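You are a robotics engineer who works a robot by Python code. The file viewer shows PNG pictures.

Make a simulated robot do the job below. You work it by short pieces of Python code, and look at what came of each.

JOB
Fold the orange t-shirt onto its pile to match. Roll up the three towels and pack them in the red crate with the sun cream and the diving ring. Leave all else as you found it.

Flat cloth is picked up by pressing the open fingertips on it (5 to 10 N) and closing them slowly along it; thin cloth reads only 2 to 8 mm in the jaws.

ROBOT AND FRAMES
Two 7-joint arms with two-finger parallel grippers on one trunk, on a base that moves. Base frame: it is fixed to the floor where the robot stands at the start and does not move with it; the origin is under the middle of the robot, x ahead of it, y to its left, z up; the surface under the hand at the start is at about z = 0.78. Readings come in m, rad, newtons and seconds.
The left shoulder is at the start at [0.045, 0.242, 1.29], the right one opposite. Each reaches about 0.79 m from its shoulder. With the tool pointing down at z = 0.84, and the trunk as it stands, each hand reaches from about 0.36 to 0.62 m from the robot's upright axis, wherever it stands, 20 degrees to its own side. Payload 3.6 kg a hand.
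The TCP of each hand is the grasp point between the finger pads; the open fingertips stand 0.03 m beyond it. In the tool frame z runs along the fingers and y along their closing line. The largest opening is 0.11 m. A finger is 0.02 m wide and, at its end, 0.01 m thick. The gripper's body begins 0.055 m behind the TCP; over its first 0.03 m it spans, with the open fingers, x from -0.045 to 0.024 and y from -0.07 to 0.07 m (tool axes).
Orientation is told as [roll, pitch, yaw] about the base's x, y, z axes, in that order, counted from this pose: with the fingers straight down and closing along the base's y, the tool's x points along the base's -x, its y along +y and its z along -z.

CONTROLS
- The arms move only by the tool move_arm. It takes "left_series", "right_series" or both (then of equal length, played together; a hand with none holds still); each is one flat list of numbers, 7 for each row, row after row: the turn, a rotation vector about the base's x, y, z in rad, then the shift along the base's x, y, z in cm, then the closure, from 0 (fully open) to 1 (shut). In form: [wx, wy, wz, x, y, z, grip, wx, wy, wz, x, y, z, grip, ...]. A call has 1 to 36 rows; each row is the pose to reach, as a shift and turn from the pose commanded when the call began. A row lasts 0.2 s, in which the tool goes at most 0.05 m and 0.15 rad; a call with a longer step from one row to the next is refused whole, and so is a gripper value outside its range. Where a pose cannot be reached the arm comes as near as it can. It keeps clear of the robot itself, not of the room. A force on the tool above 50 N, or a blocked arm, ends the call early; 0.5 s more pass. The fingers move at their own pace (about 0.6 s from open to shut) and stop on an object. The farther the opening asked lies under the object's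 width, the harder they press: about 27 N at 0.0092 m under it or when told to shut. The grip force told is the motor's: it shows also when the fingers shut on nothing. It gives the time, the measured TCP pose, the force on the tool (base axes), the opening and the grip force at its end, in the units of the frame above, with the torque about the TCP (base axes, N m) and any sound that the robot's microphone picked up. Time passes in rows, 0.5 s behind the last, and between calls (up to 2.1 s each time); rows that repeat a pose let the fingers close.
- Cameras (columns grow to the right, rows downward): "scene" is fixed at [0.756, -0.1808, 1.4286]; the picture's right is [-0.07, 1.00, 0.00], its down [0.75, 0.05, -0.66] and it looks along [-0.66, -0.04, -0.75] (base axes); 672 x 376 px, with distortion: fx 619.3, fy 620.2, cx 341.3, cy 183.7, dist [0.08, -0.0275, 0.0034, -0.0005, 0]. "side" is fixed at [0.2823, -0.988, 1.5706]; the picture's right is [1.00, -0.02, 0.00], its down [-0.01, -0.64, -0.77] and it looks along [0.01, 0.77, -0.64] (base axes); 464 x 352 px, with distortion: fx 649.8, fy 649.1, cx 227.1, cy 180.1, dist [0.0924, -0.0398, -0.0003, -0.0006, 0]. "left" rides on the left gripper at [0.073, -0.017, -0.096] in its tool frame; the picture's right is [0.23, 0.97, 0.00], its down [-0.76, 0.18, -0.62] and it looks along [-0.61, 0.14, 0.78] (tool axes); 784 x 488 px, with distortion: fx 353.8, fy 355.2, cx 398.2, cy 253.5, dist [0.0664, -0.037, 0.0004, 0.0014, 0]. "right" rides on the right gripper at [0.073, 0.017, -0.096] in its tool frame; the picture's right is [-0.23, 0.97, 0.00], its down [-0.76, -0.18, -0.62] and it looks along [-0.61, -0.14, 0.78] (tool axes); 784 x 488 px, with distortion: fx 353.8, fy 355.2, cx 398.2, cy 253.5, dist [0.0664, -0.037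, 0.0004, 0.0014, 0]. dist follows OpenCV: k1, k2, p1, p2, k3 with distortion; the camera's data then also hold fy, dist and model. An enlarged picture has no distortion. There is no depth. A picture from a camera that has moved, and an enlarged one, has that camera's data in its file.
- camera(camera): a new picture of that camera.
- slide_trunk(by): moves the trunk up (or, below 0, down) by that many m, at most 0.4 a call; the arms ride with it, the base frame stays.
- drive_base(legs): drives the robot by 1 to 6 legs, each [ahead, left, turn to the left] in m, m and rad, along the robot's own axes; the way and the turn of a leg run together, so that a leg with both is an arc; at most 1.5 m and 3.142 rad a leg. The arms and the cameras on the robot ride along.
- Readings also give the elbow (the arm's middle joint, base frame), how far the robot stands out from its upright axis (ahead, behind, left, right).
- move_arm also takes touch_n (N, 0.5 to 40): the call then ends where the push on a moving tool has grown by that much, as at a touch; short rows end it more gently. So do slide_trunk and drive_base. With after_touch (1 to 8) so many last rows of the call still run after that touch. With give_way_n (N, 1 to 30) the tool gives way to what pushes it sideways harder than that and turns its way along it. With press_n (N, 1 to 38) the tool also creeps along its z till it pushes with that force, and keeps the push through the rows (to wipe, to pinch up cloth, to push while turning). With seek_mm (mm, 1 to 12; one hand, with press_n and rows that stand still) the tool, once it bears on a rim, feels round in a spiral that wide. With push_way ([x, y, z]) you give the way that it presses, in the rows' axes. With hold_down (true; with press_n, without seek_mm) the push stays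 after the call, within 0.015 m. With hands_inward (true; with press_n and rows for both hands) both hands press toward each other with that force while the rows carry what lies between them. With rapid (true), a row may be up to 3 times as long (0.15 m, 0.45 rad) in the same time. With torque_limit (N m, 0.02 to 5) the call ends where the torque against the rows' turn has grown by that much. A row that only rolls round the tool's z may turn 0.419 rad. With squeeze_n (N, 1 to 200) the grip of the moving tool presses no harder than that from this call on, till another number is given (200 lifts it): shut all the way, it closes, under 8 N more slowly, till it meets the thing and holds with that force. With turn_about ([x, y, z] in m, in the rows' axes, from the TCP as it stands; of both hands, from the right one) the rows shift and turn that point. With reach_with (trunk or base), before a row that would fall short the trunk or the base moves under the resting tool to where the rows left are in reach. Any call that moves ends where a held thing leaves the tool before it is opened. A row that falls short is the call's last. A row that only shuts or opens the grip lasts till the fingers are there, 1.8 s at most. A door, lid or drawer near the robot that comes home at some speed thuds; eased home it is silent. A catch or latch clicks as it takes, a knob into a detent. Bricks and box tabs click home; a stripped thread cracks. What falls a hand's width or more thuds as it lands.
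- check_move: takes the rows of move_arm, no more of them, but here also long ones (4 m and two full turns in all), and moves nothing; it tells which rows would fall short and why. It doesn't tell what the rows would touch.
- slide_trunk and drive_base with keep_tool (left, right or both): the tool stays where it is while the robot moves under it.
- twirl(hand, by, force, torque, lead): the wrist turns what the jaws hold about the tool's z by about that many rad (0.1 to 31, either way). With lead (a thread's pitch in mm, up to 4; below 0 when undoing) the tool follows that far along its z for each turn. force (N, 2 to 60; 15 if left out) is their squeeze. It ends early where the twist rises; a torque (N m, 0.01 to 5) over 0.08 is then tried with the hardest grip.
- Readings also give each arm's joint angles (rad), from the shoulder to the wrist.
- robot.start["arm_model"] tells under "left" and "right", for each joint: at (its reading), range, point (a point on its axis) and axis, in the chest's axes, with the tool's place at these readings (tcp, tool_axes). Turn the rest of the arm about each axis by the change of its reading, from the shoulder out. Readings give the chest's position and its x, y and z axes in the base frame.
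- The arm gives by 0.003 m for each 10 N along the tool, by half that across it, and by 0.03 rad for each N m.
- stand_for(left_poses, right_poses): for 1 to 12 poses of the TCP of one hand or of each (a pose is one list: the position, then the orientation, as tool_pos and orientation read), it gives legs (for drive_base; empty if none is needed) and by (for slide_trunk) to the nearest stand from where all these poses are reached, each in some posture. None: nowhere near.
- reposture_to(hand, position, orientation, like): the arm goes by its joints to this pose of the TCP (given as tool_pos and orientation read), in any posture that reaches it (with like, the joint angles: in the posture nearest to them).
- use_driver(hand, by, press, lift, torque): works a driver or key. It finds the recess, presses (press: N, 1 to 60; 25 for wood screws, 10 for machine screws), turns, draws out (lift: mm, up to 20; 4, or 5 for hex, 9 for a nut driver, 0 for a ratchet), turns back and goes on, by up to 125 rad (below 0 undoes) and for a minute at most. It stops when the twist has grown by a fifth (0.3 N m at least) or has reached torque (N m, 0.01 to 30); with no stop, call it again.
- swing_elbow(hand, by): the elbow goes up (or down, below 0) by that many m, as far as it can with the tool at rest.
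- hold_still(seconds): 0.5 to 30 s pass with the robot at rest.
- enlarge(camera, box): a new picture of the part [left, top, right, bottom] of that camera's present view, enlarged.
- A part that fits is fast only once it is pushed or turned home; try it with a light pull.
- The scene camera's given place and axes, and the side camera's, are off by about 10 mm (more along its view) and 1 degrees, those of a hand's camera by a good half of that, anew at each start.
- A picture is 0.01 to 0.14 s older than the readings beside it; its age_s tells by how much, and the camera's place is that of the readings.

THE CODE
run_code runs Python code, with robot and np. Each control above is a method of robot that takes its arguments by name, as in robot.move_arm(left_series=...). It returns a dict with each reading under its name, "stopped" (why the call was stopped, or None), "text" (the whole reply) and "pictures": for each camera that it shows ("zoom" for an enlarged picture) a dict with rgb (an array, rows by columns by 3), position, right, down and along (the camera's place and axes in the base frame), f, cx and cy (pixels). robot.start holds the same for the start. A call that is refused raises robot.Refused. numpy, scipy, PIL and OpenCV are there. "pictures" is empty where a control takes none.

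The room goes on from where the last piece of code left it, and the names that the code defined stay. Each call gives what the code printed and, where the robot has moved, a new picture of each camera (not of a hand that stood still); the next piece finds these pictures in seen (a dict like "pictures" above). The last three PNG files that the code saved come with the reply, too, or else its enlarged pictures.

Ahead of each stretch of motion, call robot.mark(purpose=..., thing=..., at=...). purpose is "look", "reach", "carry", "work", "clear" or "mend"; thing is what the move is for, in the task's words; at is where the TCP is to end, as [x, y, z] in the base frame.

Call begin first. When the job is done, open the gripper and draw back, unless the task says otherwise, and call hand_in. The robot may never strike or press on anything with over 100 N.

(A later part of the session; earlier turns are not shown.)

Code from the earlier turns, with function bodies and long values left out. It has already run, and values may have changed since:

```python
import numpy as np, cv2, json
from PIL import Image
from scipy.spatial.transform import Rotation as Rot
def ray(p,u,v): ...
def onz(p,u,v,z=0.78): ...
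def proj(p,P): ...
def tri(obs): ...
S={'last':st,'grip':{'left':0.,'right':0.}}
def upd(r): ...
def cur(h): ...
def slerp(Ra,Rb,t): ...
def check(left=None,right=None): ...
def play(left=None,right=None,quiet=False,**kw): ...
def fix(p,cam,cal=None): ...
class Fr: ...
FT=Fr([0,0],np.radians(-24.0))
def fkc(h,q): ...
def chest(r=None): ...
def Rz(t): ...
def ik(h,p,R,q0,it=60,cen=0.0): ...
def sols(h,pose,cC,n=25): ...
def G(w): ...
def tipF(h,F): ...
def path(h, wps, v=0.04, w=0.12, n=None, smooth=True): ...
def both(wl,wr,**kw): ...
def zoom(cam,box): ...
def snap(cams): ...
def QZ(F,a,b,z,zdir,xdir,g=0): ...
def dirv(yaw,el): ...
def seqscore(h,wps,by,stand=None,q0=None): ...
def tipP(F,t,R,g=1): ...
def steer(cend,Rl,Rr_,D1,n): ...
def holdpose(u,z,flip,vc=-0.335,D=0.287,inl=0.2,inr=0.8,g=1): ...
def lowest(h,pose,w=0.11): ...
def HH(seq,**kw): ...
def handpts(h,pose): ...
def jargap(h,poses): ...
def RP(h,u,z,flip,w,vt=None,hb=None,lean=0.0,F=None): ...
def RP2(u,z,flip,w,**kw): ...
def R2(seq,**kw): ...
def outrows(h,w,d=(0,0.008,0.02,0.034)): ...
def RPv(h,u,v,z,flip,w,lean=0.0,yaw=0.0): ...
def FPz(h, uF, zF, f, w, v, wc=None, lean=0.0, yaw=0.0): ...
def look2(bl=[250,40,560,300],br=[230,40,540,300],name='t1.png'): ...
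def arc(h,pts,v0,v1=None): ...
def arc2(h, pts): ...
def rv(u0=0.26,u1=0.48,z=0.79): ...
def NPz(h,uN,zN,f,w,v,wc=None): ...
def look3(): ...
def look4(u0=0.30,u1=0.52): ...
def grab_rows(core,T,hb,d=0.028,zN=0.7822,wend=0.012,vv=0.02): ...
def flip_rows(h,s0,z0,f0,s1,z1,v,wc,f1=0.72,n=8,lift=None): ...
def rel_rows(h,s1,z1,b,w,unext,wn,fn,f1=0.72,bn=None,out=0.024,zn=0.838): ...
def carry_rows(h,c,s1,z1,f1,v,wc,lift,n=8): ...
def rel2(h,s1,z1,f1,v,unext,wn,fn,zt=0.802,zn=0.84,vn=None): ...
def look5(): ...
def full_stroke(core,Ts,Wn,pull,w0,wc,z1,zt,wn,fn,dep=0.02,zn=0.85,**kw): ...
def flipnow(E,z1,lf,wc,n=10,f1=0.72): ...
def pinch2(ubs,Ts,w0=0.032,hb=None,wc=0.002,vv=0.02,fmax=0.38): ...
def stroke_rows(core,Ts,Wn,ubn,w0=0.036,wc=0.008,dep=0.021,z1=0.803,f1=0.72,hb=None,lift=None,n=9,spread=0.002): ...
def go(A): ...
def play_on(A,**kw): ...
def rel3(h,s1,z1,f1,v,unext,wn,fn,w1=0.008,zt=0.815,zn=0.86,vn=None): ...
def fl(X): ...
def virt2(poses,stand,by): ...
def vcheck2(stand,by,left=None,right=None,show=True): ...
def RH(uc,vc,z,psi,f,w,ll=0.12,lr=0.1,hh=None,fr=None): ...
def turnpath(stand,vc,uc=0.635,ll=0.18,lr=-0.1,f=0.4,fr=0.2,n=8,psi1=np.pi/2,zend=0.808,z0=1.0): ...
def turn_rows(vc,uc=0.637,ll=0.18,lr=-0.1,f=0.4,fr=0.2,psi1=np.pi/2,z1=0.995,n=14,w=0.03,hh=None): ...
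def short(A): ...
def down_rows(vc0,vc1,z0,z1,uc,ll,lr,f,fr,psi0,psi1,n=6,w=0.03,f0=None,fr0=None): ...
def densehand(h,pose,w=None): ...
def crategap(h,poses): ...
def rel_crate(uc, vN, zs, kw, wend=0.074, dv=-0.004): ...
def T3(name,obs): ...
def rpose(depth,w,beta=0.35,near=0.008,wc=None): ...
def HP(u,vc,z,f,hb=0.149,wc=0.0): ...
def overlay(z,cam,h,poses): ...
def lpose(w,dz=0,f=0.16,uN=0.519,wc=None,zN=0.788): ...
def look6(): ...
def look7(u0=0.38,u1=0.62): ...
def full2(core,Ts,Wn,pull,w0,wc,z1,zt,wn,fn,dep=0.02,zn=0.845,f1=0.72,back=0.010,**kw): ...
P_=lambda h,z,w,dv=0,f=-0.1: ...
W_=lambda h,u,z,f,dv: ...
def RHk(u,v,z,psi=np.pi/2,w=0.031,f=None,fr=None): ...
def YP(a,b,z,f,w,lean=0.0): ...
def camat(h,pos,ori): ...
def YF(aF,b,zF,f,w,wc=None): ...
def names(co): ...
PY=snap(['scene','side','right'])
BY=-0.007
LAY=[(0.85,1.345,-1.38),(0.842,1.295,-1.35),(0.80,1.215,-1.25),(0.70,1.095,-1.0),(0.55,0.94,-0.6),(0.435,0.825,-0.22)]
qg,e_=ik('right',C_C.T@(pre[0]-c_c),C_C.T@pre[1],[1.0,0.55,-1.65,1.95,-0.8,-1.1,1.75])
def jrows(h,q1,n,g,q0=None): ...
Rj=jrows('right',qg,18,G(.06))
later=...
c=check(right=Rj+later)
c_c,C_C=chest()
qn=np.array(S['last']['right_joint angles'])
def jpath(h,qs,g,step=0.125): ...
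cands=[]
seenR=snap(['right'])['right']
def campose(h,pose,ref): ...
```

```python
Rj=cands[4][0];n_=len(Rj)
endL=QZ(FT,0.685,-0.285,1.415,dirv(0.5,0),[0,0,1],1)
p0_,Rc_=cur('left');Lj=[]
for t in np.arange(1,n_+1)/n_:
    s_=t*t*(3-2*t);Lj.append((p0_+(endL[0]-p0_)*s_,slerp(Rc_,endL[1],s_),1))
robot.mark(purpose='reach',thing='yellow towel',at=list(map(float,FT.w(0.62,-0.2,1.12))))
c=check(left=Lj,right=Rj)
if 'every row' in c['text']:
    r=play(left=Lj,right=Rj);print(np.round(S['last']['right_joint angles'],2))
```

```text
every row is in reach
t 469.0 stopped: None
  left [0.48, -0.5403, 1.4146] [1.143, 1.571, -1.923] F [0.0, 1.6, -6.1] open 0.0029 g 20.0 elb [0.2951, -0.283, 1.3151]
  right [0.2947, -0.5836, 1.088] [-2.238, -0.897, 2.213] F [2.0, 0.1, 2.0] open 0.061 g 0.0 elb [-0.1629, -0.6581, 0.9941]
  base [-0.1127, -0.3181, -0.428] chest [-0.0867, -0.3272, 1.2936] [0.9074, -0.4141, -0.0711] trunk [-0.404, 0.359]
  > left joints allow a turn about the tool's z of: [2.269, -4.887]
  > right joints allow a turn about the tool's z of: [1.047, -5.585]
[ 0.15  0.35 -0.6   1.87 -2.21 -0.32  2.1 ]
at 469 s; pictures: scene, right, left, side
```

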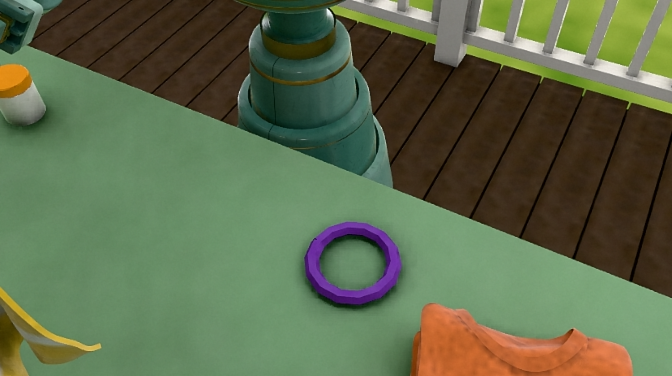

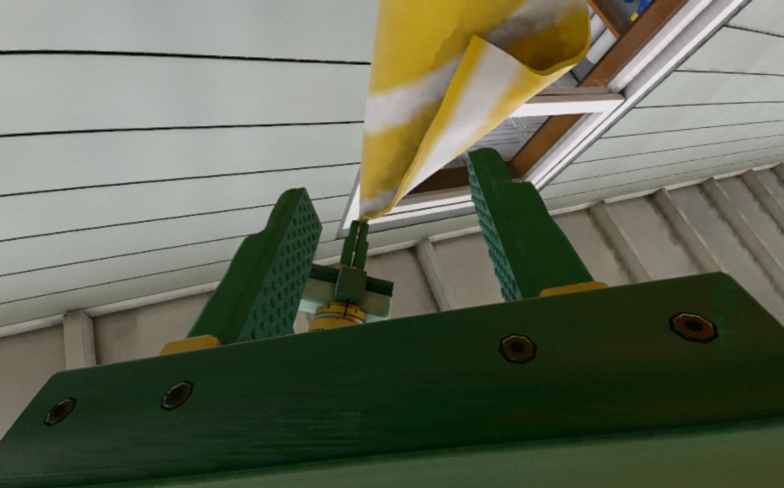

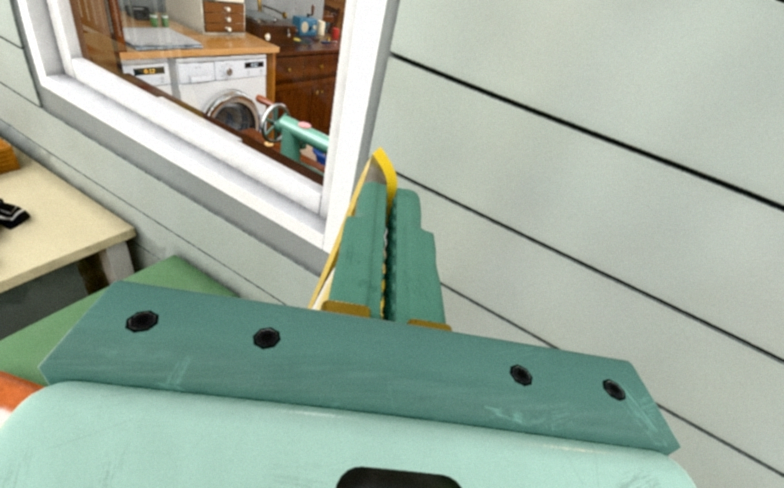

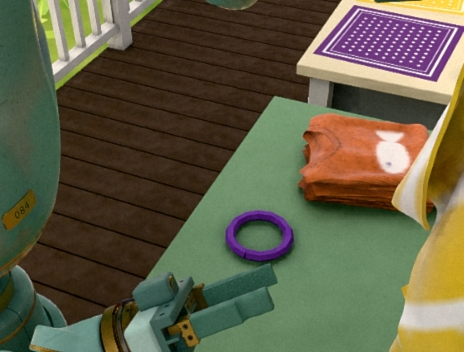

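```python
r=upd(robot.hold_still(seconds=1.0))
ZR=zoom('right',[340,0,620,180]);ZS=zoom('side',[350,90,464,260])
Image.fromarray(ZR['rgb']).save('t1.png');Image.fromarray(ZS['rgb']).resize((928,704),Image.BICUBIC).save('t2.png')
print(tipF('left',FT),tipF('right',FT))
```

```text
[ 0.6845526  -0.28435568  1.41470222] [ 0.53061289 -0.39995985  1.09958299]
at 471 s; pictures: scene, left, side, t1.png, t2.png
```

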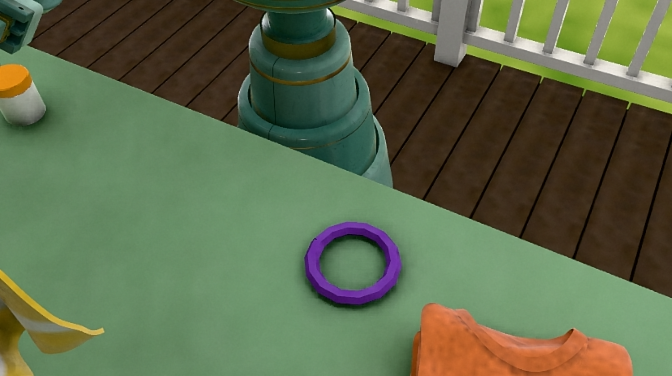

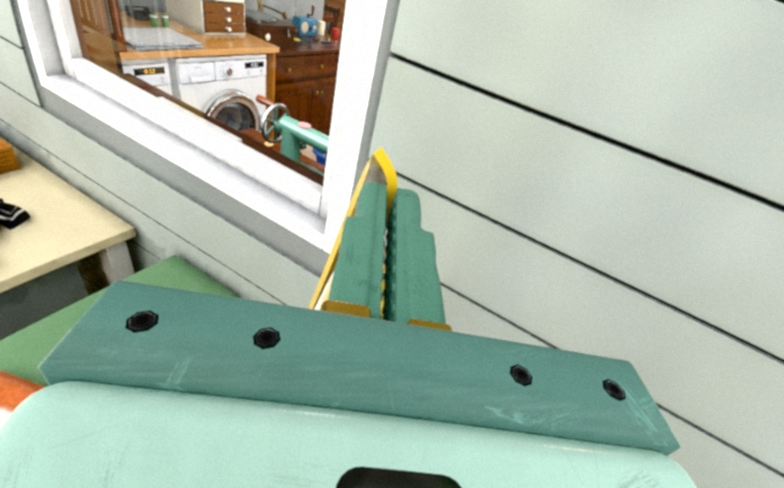

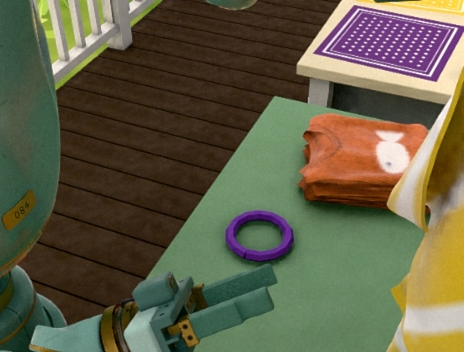

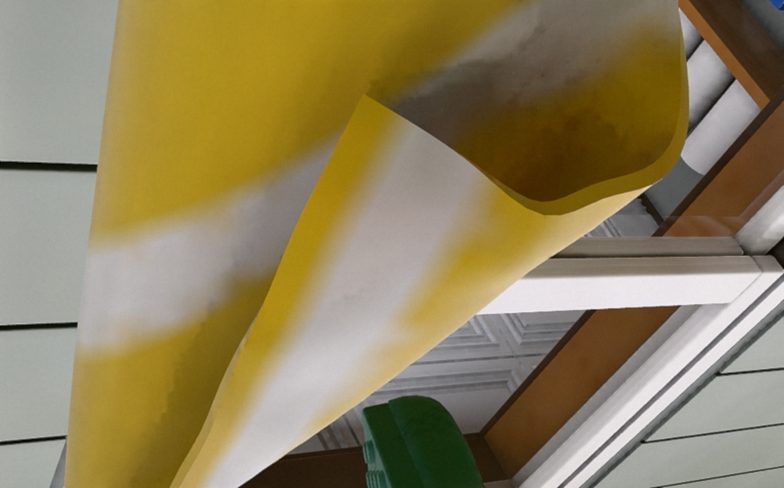

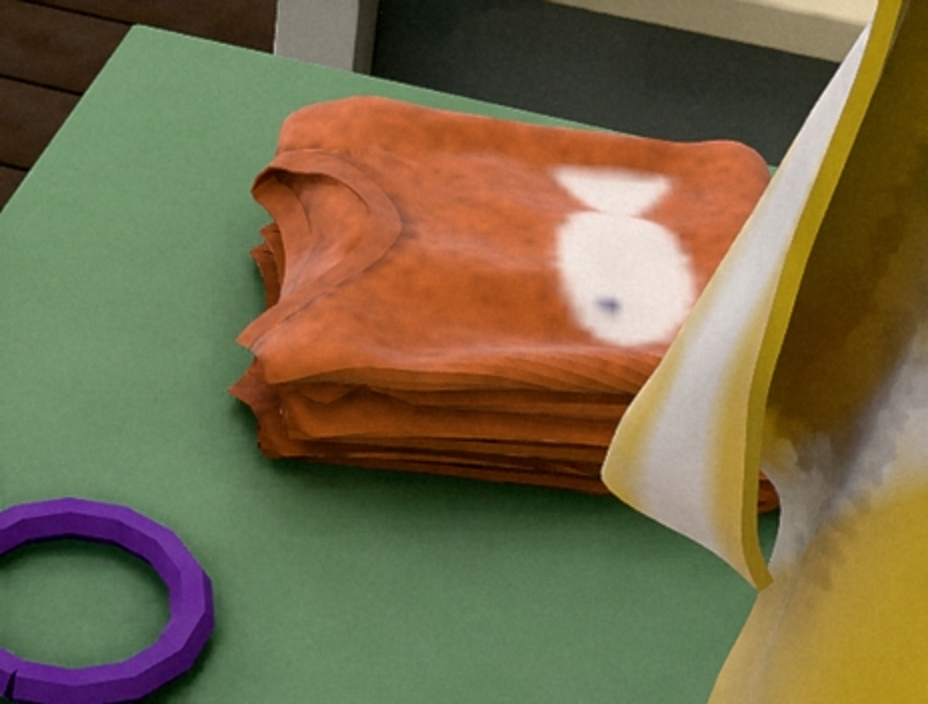

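```python
zr_=fix(ZR,'right');zs_=fix(ZS,'side')
Xc=T3('corner',[(zr_,365,96),(zs_,381,294)]);print('dist',np.linalg.norm(Xc-tipF('left',FT)))
def curve_match(pA,pts,pB,curve):
    curve=np.array(curve,float);t=np.linspace(0,len(curve)-1,300);oc=np.c_[np.interp(t,range(len(curve)),curve[:,0]),np.interp(t,range(len(curve)),curve[:,1])];out=[]
    for px in pts:
        res=[tri([(pB,*o_),(pA,*px)]) for o_ in oc];i_=int(np.argmin([x_[1][0] for x_ in res]));out.append(fl(res[i_][0]));print(px,out[-1],res[i_][1],oc[i_].round(0))
    return np.array(out)
print('short');SE=curve_match(zr_,[(340,142),(305,205),(275,275),(238,355),(205,425)],zs_,np.array([[762,588],[752,560],[748,500],[752,420],[768,350],[800,250],[850,110],[885,0]])/2)
print('long');LE=curve_match(zr_,[(410,121),(460,155),(505,190),(545,210)],zs_,np.array([[762,590],[720,558],[670,530],[625,503],[602,478]])/2)
```

```text
corner [ 0.652 -0.289  1.116] [0.0003, 0.0003]
dist 0.3003972030405443
short
(340, 142) [ 0.649 -0.293  1.126] [0.0, 0.0] [377. 283.]
(305, 205) [ 0.646 -0.297  1.142] [0.0, 0.0] [375. 262.]
(275, 275) [ 0.643 -0.299  1.161] [0.0001, 0.0001] [375. 231.]
(238, 355) [ 0.641 -0.299  1.19 ] [0.0001, 0.0001] [382. 182.]
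(205, 425) [ 0.642 -0.297  1.223] [0.0001, 0.0001] [402. 119.]
long
(410, 121) [ 0.642 -0.282  1.115] [0.0, 0.0] [363. 281.]
(460, 155) [ 0.629 -0.275  1.113] [0.0, 0.0] [338. 267.]
(505, 190) [ 0.617 -0.268  1.113] [0.0, 0.0] [315. 253.]
(545, 210) [ 0.609 -0.261  1.112] [0.0, 0.0] [303. 241.]
at 471 s; pictures: none, as the robot has not moved
```

```python
ZR2=zoom('right',[330,0,620,230]);ZS2=zoom('side',[370,120,464,352])
Image.fromarray(ZR2['rgb']).save('t1.png');Image.fromarray(ZS2['rgb']).resize((928,704),Image.BICUBIC).save('t2.png')
apex=np.array([0.675,-0.289,1.43])
print('stripe 2 lower edge');Q2=curve_match(zr_,[(95,248),(170,228),(250,188),(330,140),(400,90),(470,40)],zs_,np.array([[928,465],[880,505],[830,555],[790,592],[765,615]])/2)
for q_ in Q2: print(np.round(apex+(q_-apex)*(1.43-1.13)/(1.43-q_[2]),3))
for px in[(95,200),(110,60),(85,330)]:
    c_c,r_r=ray(zr_,*px);print('silhouette ray',[fl(c_c+r_r*t).tolist() for t in(0.26,0.3,0.34)])
```

```text
stripe 2 lower edge
(95, 248) [ 0.654 -0.348  1.163] [0.0, 0.0] [383. 307.]
(170, 228) [ 0.669 -0.318  1.169] [0.0, 0.0] [432. 261.]
(250, 188) [ 0.678 -0.291  1.162] [0.0, 0.0] [458. 238.]
(330, 140) [ 0.68  -0.269  1.148] [0.0, 0.0] [464. 232.]
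(400, 90) [ 0.677 -0.257  1.13 ] [0.0, 0.0] [451. 243.]
(470, 40) [ 0.673 -0.246  1.113] [0.0, 0.0] [439. 254.]
[ 0.651 -0.355  1.13 ]
[ 0.668 -0.322  1.13 ]
[ 0.678 -0.291  1.13 ]
[ 0.68  -0.268  1.13 ]
[ 0.677 -0.257  1.13 ]
[ 0.673 -0.248  1.13 ]
silhouette ray [[0.647, -0.355, 1.142], [0.676, -0.339, 1.166], [0.704, -0.323, 1.189]]
silhouette ray [[0.663, -0.352, 1.119], [0.694, -0.336, 1.139], [0.724, -0.32, 1.158]]
silhouette ray [[0.629, -0.359, 1.165], [0.654, -0.343, 1.191], [0.68, -0.328, 1.218]]
at 472 s; pictures: t1.png, t2.png
```

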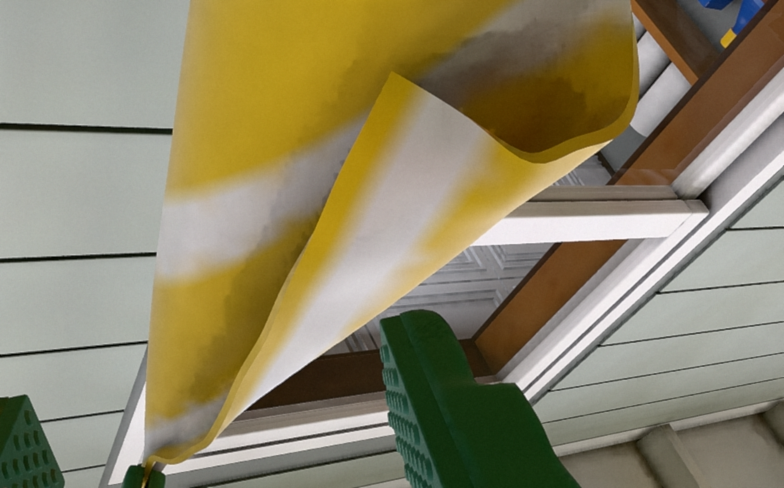

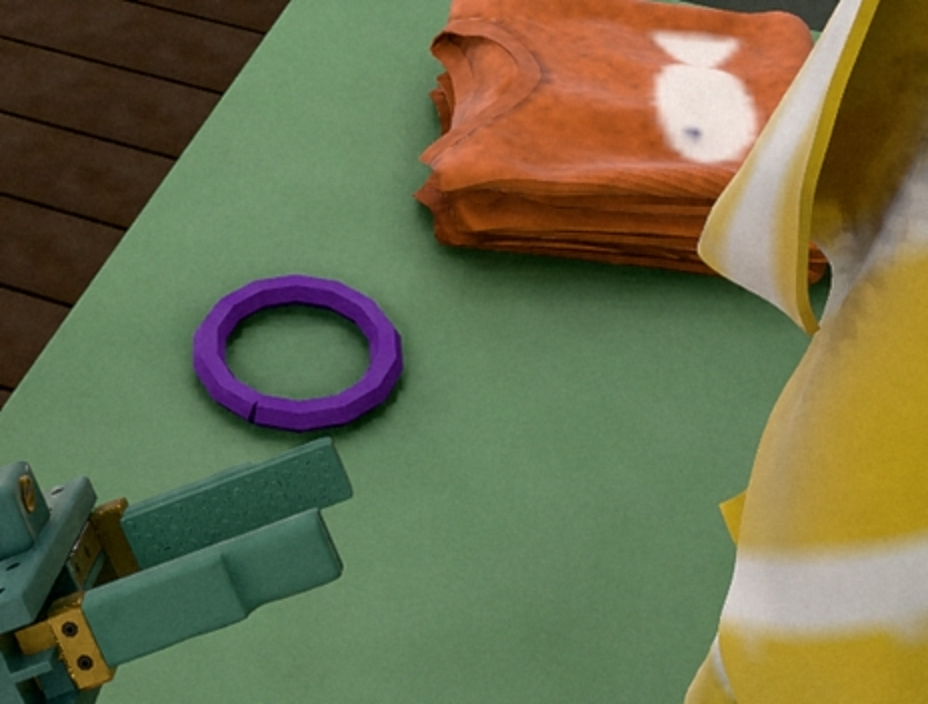

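```python
endL=QZ(FT,0.615,-0.27,1.41,dirv(0.22,0),[0,0,1],1)
for hd,el in[(1.4,0.1),(1.25,0.1),(1.5,0.15)]:
    d_=dirv(hd,el);tg=np.array([0.565,-0.245,1.135])
    preR=QZ(FT,*(tg-0.09*d_),d_,[0,0,-1],G(.055));gR=QZ(FT,*tg,d_,[0,0,-1],G(.055))
    A=both([endL],[preR],v=0.012,w=0.09)
    midR=QZ(FT,0.55,-0.42,1.24,dirv(0.7,-0.1),[0.4,-0.7,-1],1);midL=QZ(FT,0.58,-0.24,1.40,dirv(0.1,-0.15),[0,0.7,1],1)
    hl,hr=HP(0.60,-0.335,1.38,-1.2,0.143)
    tx=short({'left':A['left']+[endL,midL,hl]+[HP(u_,-0.335,z_,f_,0.145)[0] for u_,z_,f_ in LAY[:3]],'right':A['right']+[gR,midR,hr]+[HP(u_,-0.335,z_,f_,0.145)[1] for u_,z_,f_ in LAY[:3]]})
    print(hd,el,len(A['left']),tx)
```

```text
1.4 0.1 14 right hand would fall short: row 10, 11, 12, 13, 14, 15, 16 (row 10: joint 7 at its end (1 is at the shoulder); short by 0.004 m and 0.07 rad)
1.25 0.1 12 right hand would fall short: row 11, 12, 13, 14 (row 11: joint 7 at its end (1 is at the shoulder); short by 0.008 m and 0.122 rad)
1.5 0.15 15 right hand would fall short: row 10, 11, 12, 13, 14, 15, 16, 17 (row 10: joint 7 at its end (1 is at the shoulder); short by 0.007 m and 0.105 rad)
at 472 s; pictures: scene, side
```

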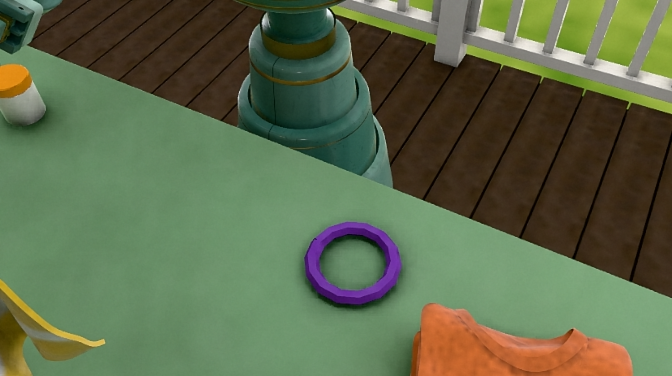

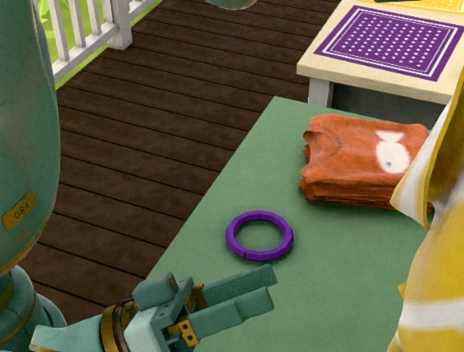

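```python
cC=chest()
for hd,el,lh,hold_,tg in[(1.4,0.1,0.22,(0.615,-0.27,1.41),(0.565,-0.245,1.135)),(1.0,0.15,-0.15,(0.62,-0.30,1.41),(0.585,-0.262,1.135)),(0.9,0.15,-0.25,(0.63,-0.31,1.41),(0.60,-0.27,1.135)),(1.1,0.25,-0.05,(0.62,-0.29,1.41),(0.58,-0.255,1.135))]:
    endL=QZ(FT,*hold_,dirv(lh,0),[0,0,1],1);d_=dirv(hd,el);tg=np.array(tg)
    for xr in(0,0.2):
        xd=[xr*np.sin(hd),-xr*np.cos(hd),-1]
        preR=QZ(FT,*(tg-0.09*d_),d_,xd,G(.055));gR=QZ(FT,*tg,d_,xd,G(.055))
        A=both([endL],[preR],v=0.012,w=0.09)
        midR=QZ(FT,0.56,-0.42,1.24,dirv(0.5,-0.1),[0.4,-0.7,-1],1);midL=QZ(FT,0.59,-0.24,1.40,dirv(0.0,-0.15),[0,0.7,1],1)
        tx=short({'left':A['left']+[endL,midL,hl]+[HP(u_,-0.335,z_,f_,0.145)[0] for u_,z_,f_ in LAY[:3]],'right':A['right']+[gR,midR,hr]+[HP(u_,-0.335,z_,f_,0.145)[1] for u_,z_,f_ in LAY[:3]]})
        print(hd,el,xr,len(A['left']),tx)
    print('   ',[q_.round(2).tolist() for q_ in sols('right',gR,cC,n=14)[:4]])
```

```text
1.4 0.1 0 14 right hand would fall short: row 10, 11, 12, 13, 14, 15, 16 (row 10: joint 7 at its end (1 is at the shoulder); short by 0.004 m and 0.07 rad)
1.4 0.1 0.2 12 right hand would fall short: row 9, 10, 11, 12, 13, 14 (row 9: joint 7 at its end (1 is at the shoulder); short by 0.004 m and 0.07 rad)
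    [[1.14, 0.4, -1.36, 1.36, -0.23, 0.59, 0.85], [0.93, 0.32, -1.01, 1.36, -0.86, 0.69, 1.22], [0.77, 0.18, -0.69, 1.36, -1.35, 0.9, 1.39], [1.54, 0.36, -2.0, 1.36, 0.74, 0.8, 0.14]]
1.0 0.15 0 10 every row is in reach
1.0 0.15 0.2 9 every row is in reach
    [[0.88, 0.4, -1.13, 1.61, 0.99, 0.07, -0.34], [0.84, 0.38, -1.06, 1.61, -0.13, 0.04, 0.75], [0.82, 0.38, -1.04, 1.61, -0.55, 0.04, 1.15], [0.65, 0.25, -0.77, 1.61, -1.62, 0.29, 1.91]]
0.9 0.15 0 9 right hand would fall short: row 11, 12, 13, 14, 15 (row 11: joint 5 at its end (1 is at the shoulder); short by 0.08 m and 0.367 rad)
0.9 0.15 0.2 9 right hand would fall short: row 11, 12, 13, 14, 15 (row 11: joint 5 at its end (1 is at the shoulder); short by 0.081 m and 0.297 rad)
    [[0.88, 0.4, -1.13, 1.62, -1.08, -0.15, 1.82], [1.37, 0.44, -1.81, 1.62, 1.76, 0.68, -0.98], [0.78, 0.34, -0.98, 1.62, -0.01, -0.06, 0.59], [0.44, -0.08, -0.37, 1.62, -2.09, 0.65, 1.77]]
1.1 0.25 0 11 right hand would fall short: row 11, 12 (row 11: joint 7 at its end (1 is at the shoulder); short by 0.007 m and 0.105 rad)
1.1 0.25 0.2 9 right hand would fall short: row 10 (row 10: joint 7 at its end (1 is at the shoulder); short by 0.055 m and 0.017 rad)
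    [[1.14, 0.43, -1.53, 1.49, 0.98, 0.52, -0.32], [0.77, 0.31, -0.95, 1.49, -0.43, 0.32, 0.84], [0.59, 0.13, -0.63, 1.49, -1.27, 0.53, 1.33], [0.91, 0.38, -1.19, 1.49, -2.64, -0.33, -2.77]]
at 472 s; pictures: scene, side
```

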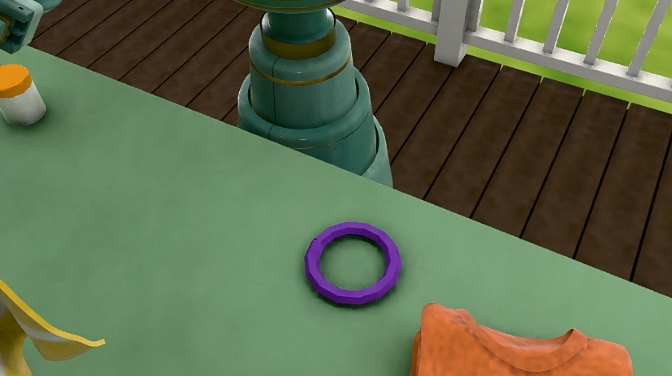

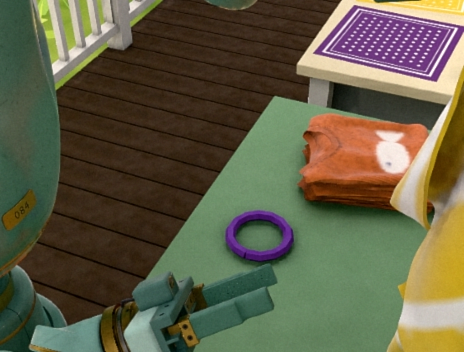

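```python
for hd,el,lh,hold_,tg in[(0.7,0.25,-0.45,(0.615,-0.25,1.41),(0.605,-0.203,1.135)),(0.6,0.25,-0.55,(0.625,-0.25,1.41),(0.618,-0.203,1.135)),(0.8,0.3,-0.35,(0.615,-0.26,1.41),(0.60,-0.215,1.135)),(0.6,0.35,-0.55,(0.635,-0.26,1.43),(0.628,-0.213,1.155))]:
    endL=QZ(FT,*hold_,dirv(lh,0),[0,0,1],1);d_=dirv(hd,el);tg=np.array(tg)
    for xr in(0,0.15):
        xd=[xr*np.sin(hd),-xr*np.cos(hd),-1]
        preR=QZ(FT,*(tg-0.10*d_),d_,xd,G(.055));gR=QZ(FT,*tg,d_,xd,G(.055))
        A=both([endL],[preR],v=0.014,w=0.085)
        midR=QZ(FT,0.57,-0.38,1.24,dirv(0.3,0.0),[0.2,-0.7,-1],1);midL=QZ(FT,0.60,-0.22,1.40,dirv(-0.2,-0.15),[0,0.7,1],1)
        tx=short({'left':A['left']+[endL,midL,hl]+[HP(u_,-0.335,z_,f_,0.145)[0] for u_,z_,f_ in LAY[:3]],'right':A['right']+[gR,midR,hr]+[HP(u_,-0.335,z_,f_,0.145)[1] for u_,z_,f_ in LAY[:3]]})
        print(hd,el,xr,len(A['left']),tx,seqscore('right',[preR,gR],BY))
print(fl(onz(fix(PY['right'],'right'),385,203,0.783)))
```

```text
0.7 0.25 0 12 right hand would fall short: row 14, 15, 16, 17, 18 (row 14: the arm would meet the robot's body; short by 0.18 m and 0.716 rad) ([(0.0, 0.22, -0.002), (0.0, 0.11, -0.002)], array([ 0.42, -0.29, -0.49,  1.47, -2.12,  0.22,  1.97]))
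0.7 0.25 0.15 12 right hand would fall short: row 14, 15, 16, 17, 18 (row 14: the arm would meet the robot's body; short by 0.182 m and 0.628 rad) ([(0.0, 0.24, 0.002), (0.0, 0.12, 0.001)], array([ 0.42, -0.28, -0.5 ,  1.47, -2.13,  0.21,  1.85]))
0.6 0.25 0 13 right hand would fall short: row 13, 14, 15, 16, 17, 18, 19 (row 13: the arm would meet the robot's body; short by 0.011 m and 0.052 rad) ([(0.0, 0.1, -0.037), (0.0, 0.03, -0.036)], array([ 0.41, -0.37, -0.44,  1.42, -2.21,  0.15,  1.99]))
0.6 0.25 0.15 13 right hand would fall short: row 13, 14, 15, 16, 17, 18, 19 (row 13: the arm would meet the robot's body; short by 0.011 m and 0.035 rad) ([(0.0, 0.11, -0.035), (0.0, 0.03, -0.034)], array([ 0.41, -0.37, -0.44,  1.42, -2.21,  0.15,  1.84]))
0.8 0.3 0 10 every row is in reach ([(0.0, 0.64, 0.116), (0.0, 0.53, 0.104)], array([ 0.76,  0.13, -1.04,  1.46, -1.53, -0.29,  2.27]))
0.8 0.3 0.15 10 every row is in reach ([(0.0, 0.64, 0.116), (0.0, 0.53, 0.105)], array([ 0.77,  0.13, -1.05,  1.46, -1.52, -0.3 ,  2.12]))
0.6 0.35 0 13 every row is in reach ([(0.0, 0.51, 0.076), (0.0, 0.38, 0.075)], array([ 0.73, -0.02, -0.95,  1.37, -1.4 , -0.42,  2.05]))
0.6 0.35 0.15 13 every row is in reach ([(0.0, 0.51, 0.075), (0.0, 0.39, 0.075)], array([ 0.74, -0.01, -0.97,  1.37, -1.39, -0.44,  1.89]))
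[ 0.627 -0.279  0.783]
at 472 s; pictures: scene, side
```

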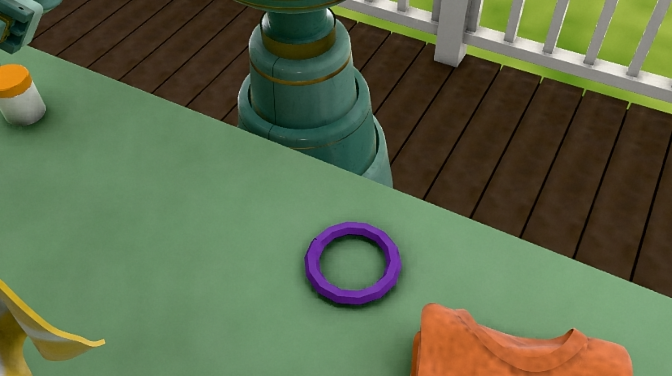

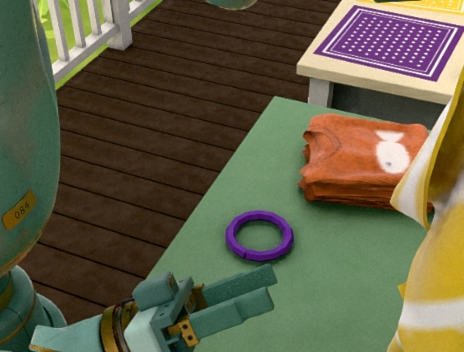

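```python
hd,el=0.8,0.35;d_=dirv(hd,el);tg=np.array([0.60,-0.215,1.145]);xd=[0.1*np.sin(hd),-0.1*np.cos(hd),-1]
endL=QZ(FT,0.618,-0.26,1.42,dirv(-0.35,0),[0,0,1],1);preR=QZ(FT,*(tg-0.125*d_),d_,xd,G(.055));gR=QZ(FT,*tg,d_,xd,G(.055))
n_=13;A={'left':[],'right':[]}
for t in np.arange(1,n_+1)/n_:
    s_=t*t*(3-2*t)
    for h,e_ in(('left',endL),('right',preR)):
        p0_,Rc_=cur(h);A[h].append((p0_+(e_[0]-p0_)*s_,slerp(Rc_,e_[1],s_),S['grip'][h]+(e_[2]-S['grip'][h])*s_))
midR=QZ(FT,0.57,-0.38,1.24,dirv(0.3,0.0),[0.2,-0.7,-1],1);midL=QZ(FT,0.60,-0.22,1.40,dirv(-0.2,-0.15),[0,0.7,1],1)
tx=short({'left':A['left']+[endL,midL,hl],'right':A['right']+[gR,midR,hr]});print(tx)
robot.mark(purpose='reach',thing='yellow towel',at=list(map(float,gR[0])))
if 'every row' in tx:
    r=play(**A);print(np.round(S['last']['right_joint angles'],2))
```

```text
every row is in reach
t 475.7 stopped: None
  left [0.4371, -0.4679, 1.4199] [1.166, 1.565, -2.738] F [-0.3, 1.2, -3.5] open 0.0029 g 20.1 elb [0.3411, -0.0729, 1.306]
  right [0.3248, -0.4953, 1.0921] [-2.85, -1.206, -3.073] F [1.6, 0.1, 1.2] open 0.055 g 0.1 elb [-0.099, -0.6931, 1.0159]
  base [-0.1127, -0.318, -0.428] chest [-0.0866, -0.3272, 1.2928] [0.9074, -0.4141, -0.0714] trunk [-0.404, 0.359]
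  > left joints allow a turn about the tool's z of: [2.618, -5.76]
  > right joints allow a turn about the tool's z of: [0.524, -6.109]
[ 0.43  0.39 -0.94  1.79 -2.01 -0.32  2.54]
at 476 s; pictures: scene, right, left, side
```

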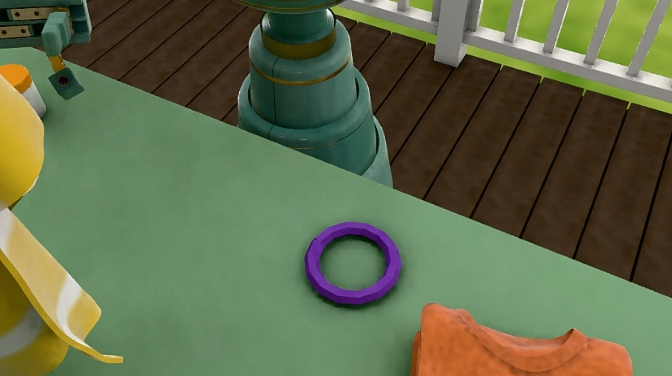

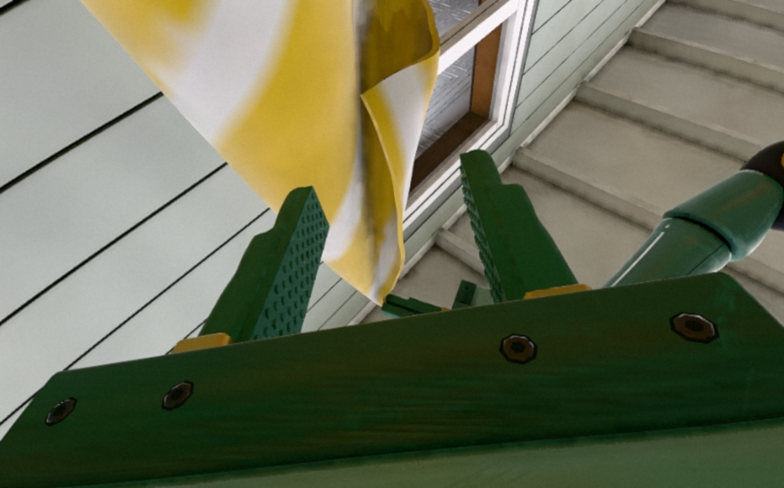

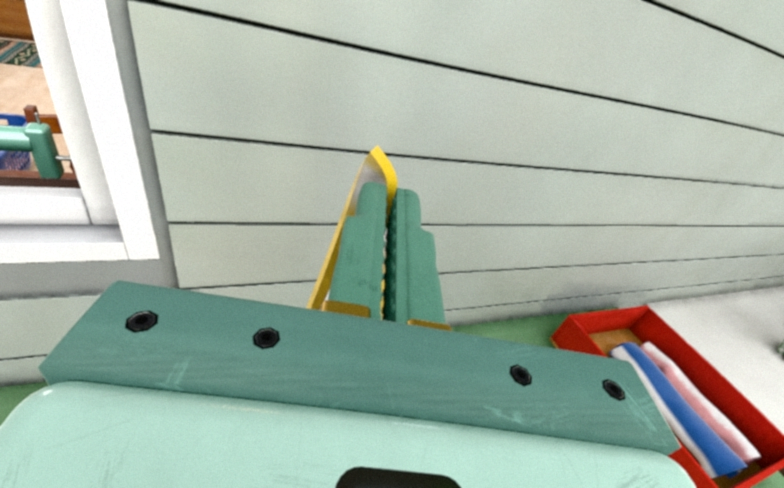

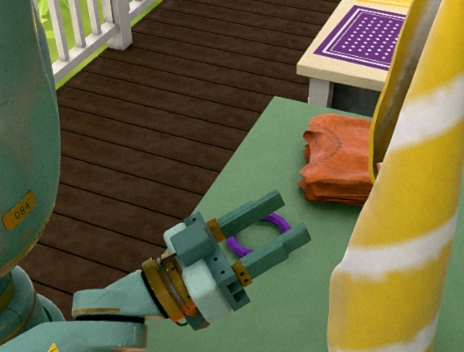

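```python
r=upd(robot.hold_still(seconds=1.5))
ZR=zoom('right',[270,20,500,200]);ZS=zoom('side',[330,70,440,230])
Image.fromarray(ZR['rgb']).save('t1.png');Image.fromarray(ZS['rgb']).resize((928,704),Image.BICUBIC).save('t2.png')
print(tipF('left',FT),tipF('right',FT))
```

```text
[ 0.61776839 -0.25983669  1.41974267] [ 0.51794418 -0.30013754  1.10245098]
at 479 s; pictures: scene, side, t1.png, t2.png
```

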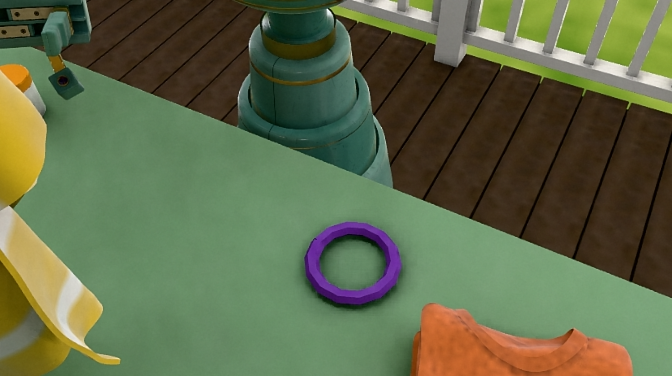

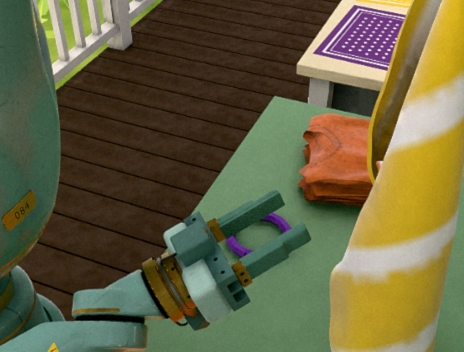

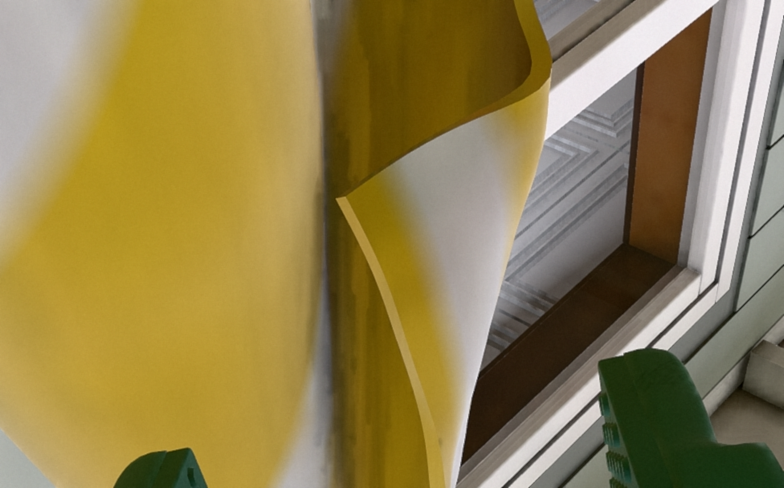

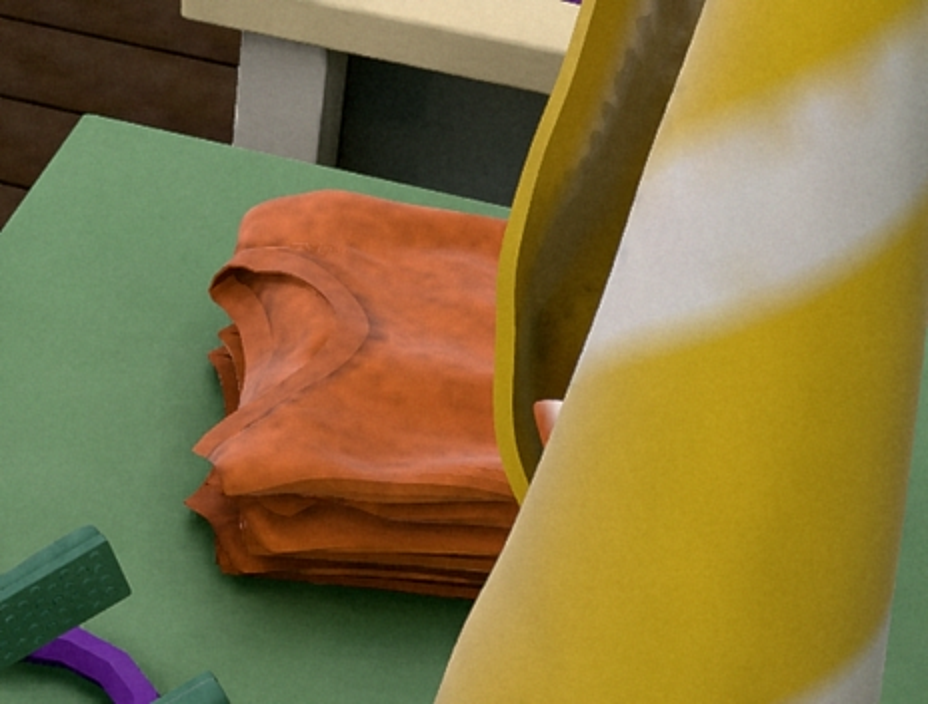

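```python
zr_=fix(ZR,'right');zs_=fix(ZS,'side')
side_edge=np.array([[540,530],[524,495],[510,460],[503,410],[504,320],[512,240],[535,160],[565,80],[590,0]])/2
print('short');SE=curve_match(zr_,[(342,200),(358,232),(380,282),(403,345),(424,410),(436,480)],zs_,side_edge)
zc_=SE[0][2]
print('long',[fl(onz(zr_,*px,zc_-dz)).tolist() for px,dz in[((385,168),0.001),((430,140),0.002),((480,116),0.003),((530,90),0.004)]])
for px in[(320,100),(324,250),(322,330)]:
    c_c,r_r=ray(zr_,*px);print('fold border, right cam',[fl(c_c+r_r*t).tolist() for t in(0.17,0.2,0.23)])
for px in[(520,515),(470,620),(440,695)]:
    print('fold border, side cam',[fl(onz(zs_,px[0]/2,px[1]/2,z)).tolist() for z in(1.10,1.13,1.16)])
```

```text
short
(342, 200) [ 0.591 -0.244  1.121] [0.0001, 0.0001] [266. 256.]
(358, 232) [ 0.588 -0.244  1.127] [0.0, 0.0] [261. 244.]
(380, 282) [ 0.583 -0.244  1.137] [0.0001, 0.0001] [254. 225.]
(403, 345) [ 0.58  -0.244  1.154] [0.0, 0.0] [252. 196.]
(424, 410) [ 0.577 -0.243  1.174] [0.0, 0.0] [252. 158.]
(436, 480) [ 0.577 -0.243  1.2  ] [0.0, 0.0] [258. 112.]
long [[0.59, -0.232, 1.12], [0.587, -0.221, 1.119], [0.583, -0.21, 1.118], [0.579, -0.198, 1.117]]
fold border, right cam [[0.563, -0.267, 1.079], [0.583, -0.251, 1.094], [0.604, -0.234, 1.109]]
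fold border, right cam [[0.556, -0.277, 1.097], [0.576, -0.263, 1.114], [0.595, -0.248, 1.132]]
fold border, right cam [[0.552, -0.284, 1.106], [0.571, -0.271, 1.125], [0.59, -0.258, 1.145]]
fold border, side cam [[0.586, -0.222, 1.1], [0.59, -0.258, 1.13], [0.595, -0.294, 1.16]]
fold border, side cam [[0.584, -0.265, 1.1], [0.588, -0.298, 1.13], [0.593, -0.331, 1.16]]
fold border, side cam [[0.584, -0.293, 1.1], [0.588, -0.324, 1.13], [0.593, -0.356, 1.16]]
at 479 s; pictures: none, as the robot has not moved
```

```python
Ept_=np.array([0.5815,-0.244,1.146]);Rg=gR[1];Rf=Rz(-FT.th)@Rg;dF,yF=Rf[:,2],Rf[:,1];print(dF.round(2),yF.round(2))
def GP(dep,yin,w,wc=None): return tipP(FT,Ept_+dep*dF+(w/2+yin)*yF,Rg,G(w if wc is None else wc))
Rr_=path('right',[GP(-0.04,-0.005,0.055),GP(-0.015,-0.005,0.055)],v=0.022)+[GP(x_,-0.005,0.055) for x_ in(-0.004,0.006,0.014,0.021)]
tx=short({'right':Rr_+[midR]});print(len(Rr_),tx)
if 'every row' in tx: r=play(right=Rr_)
ZR=zoom('right',[260,80,540,290]);ZS=zoom('side',[300,100,440,250])
Image.fromarray(ZR['rgb']).save('t1.png');Image.fromarray(ZS['rgb']).resize((928,704),Image.BICUBIC).save('t2.png')
```

```text
[0.65 0.67 0.34] [-0.69  0.72 -0.1 ]
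8 every row is in reach
t 481.7 stopped: None
  left [0.4371, -0.4679, 1.4198] [1.161, 1.566, -2.744] F [-0.7, 1.1, -4.2] open 0.0029 g 20.2 elb [0.3411, -0.0729, 1.306]
  right [0.4171, -0.4407, 1.1399] [-2.874, -1.204, -3.048] F [1.1, -0.2, 1.1] open 0.0549 g 0.0 elb [-0.0099, -0.6229, 1.028]
  base [-0.1127, -0.318, -0.428] chest [-0.0866, -0.3271, 1.2931] [0.9074, -0.4141, -0.0712] trunk [-0.404, 0.359]
  > right joints allow a turn about the tool's z of: [0.698, -6.109]
at 482 s; pictures: scene, right, side, t1.png, t2.png
```

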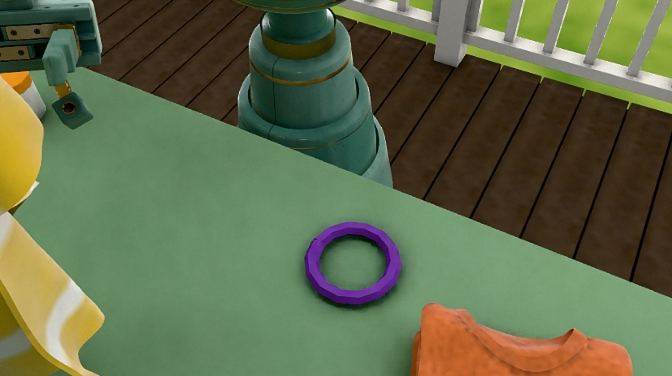

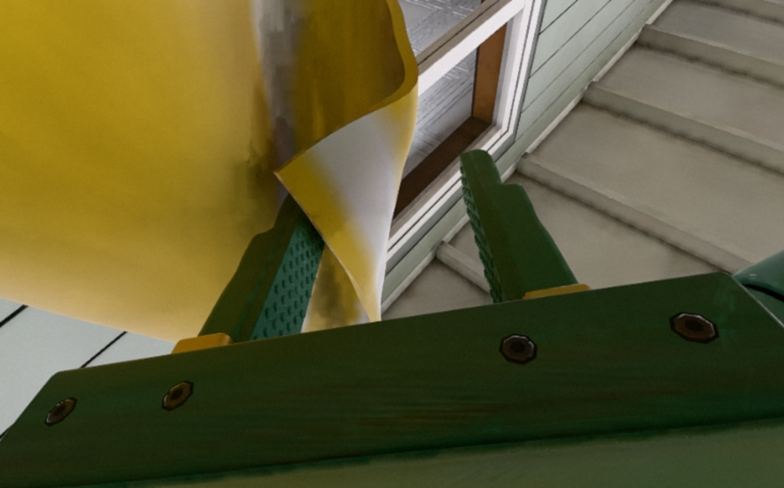

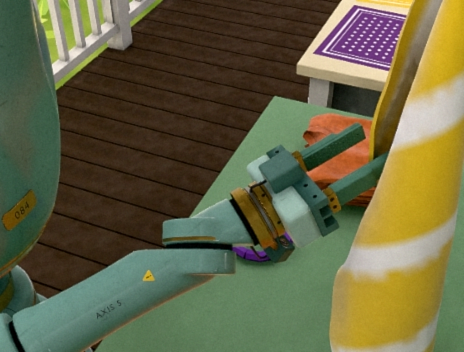

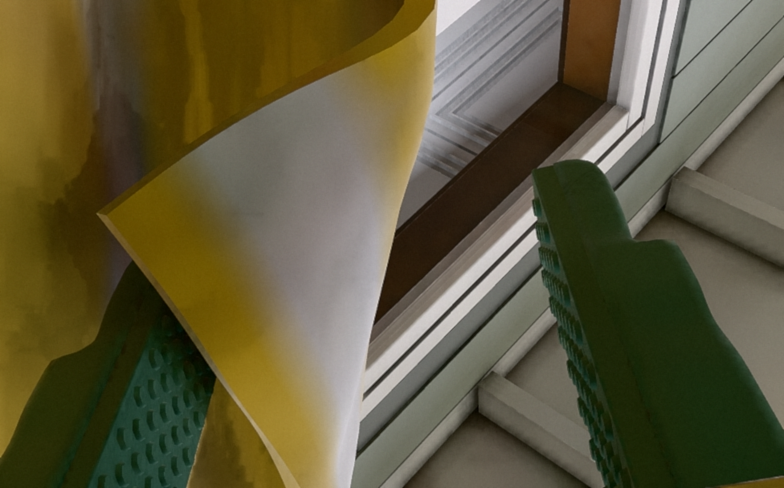

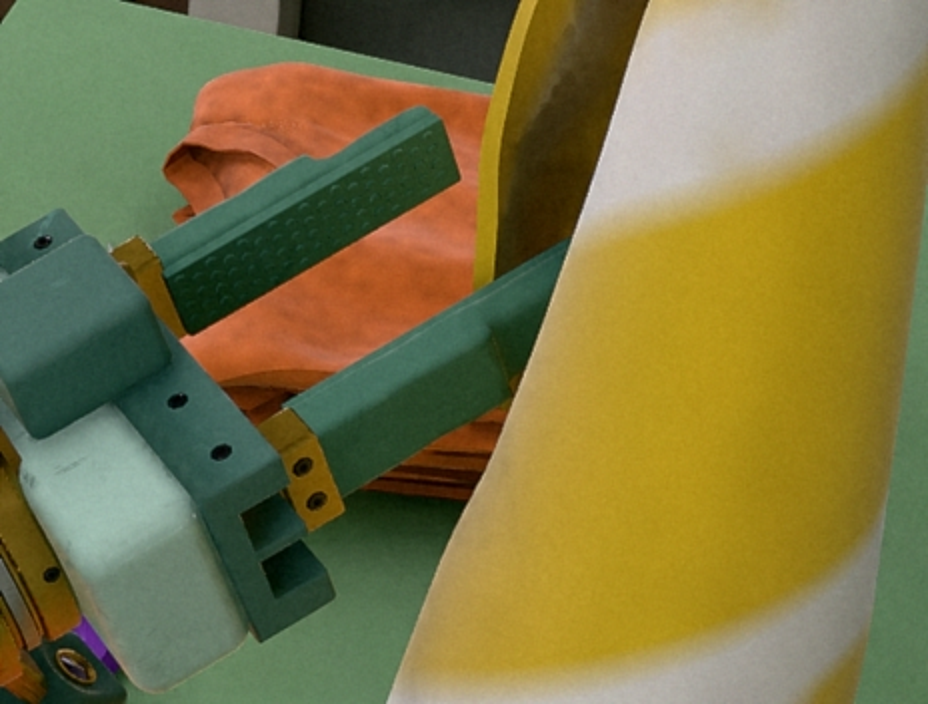

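```python
Rr_=[GP(0.025,0.0,0.047),GP(0.026,0.005,0.037),GP(0.025,0.010,0.027),GP(0.024,0.014,0.018),GP(0.023,0.017,0.010),GP(0.023,0.019,0.005,0.0),GP(0.023,0.019,0.005,0.0)]
robot.mark(purpose='reach',thing='yellow towel',at=list(map(float,Rr_[-1][0])))
r=play(right=Rr_)
ZR=zoom('right',[260,80,540,290]);ZS=zoom('side',[300,100,440,250])
Image.fromarray(ZR['rgb']).save('t1.png');Image.fromarray(ZS['rgb']).resize((928,704),Image.BICUBIC).save('t2.png')
```

```text
t 488.1 stopped: None
  left [0.4371, -0.4679, 1.4198] [1.157, 1.565, -2.749] F [-0.6, 1.1, -4.1] open 0.0029 g 19.7 elb [0.3411, -0.0729, 1.306]
  right [0.4188, -0.442, 1.1413] [-2.855, -1.21, -3.068] F [1.5, -0.1, 1.0] open 0.0037 g 9.7 elb [-0.0091, -0.6231, 1.0289]
  base [-0.1127, -0.3181, -0.428] chest [-0.0866, -0.3271, 1.2931] [0.9074, -0.4141, -0.0712] trunk [-0.404, 0.359]
  > right joints allow a turn about the tool's z of: [0.698, -6.109]
at 488 s; pictures: scene, right, side, t1.png, t2.png
```

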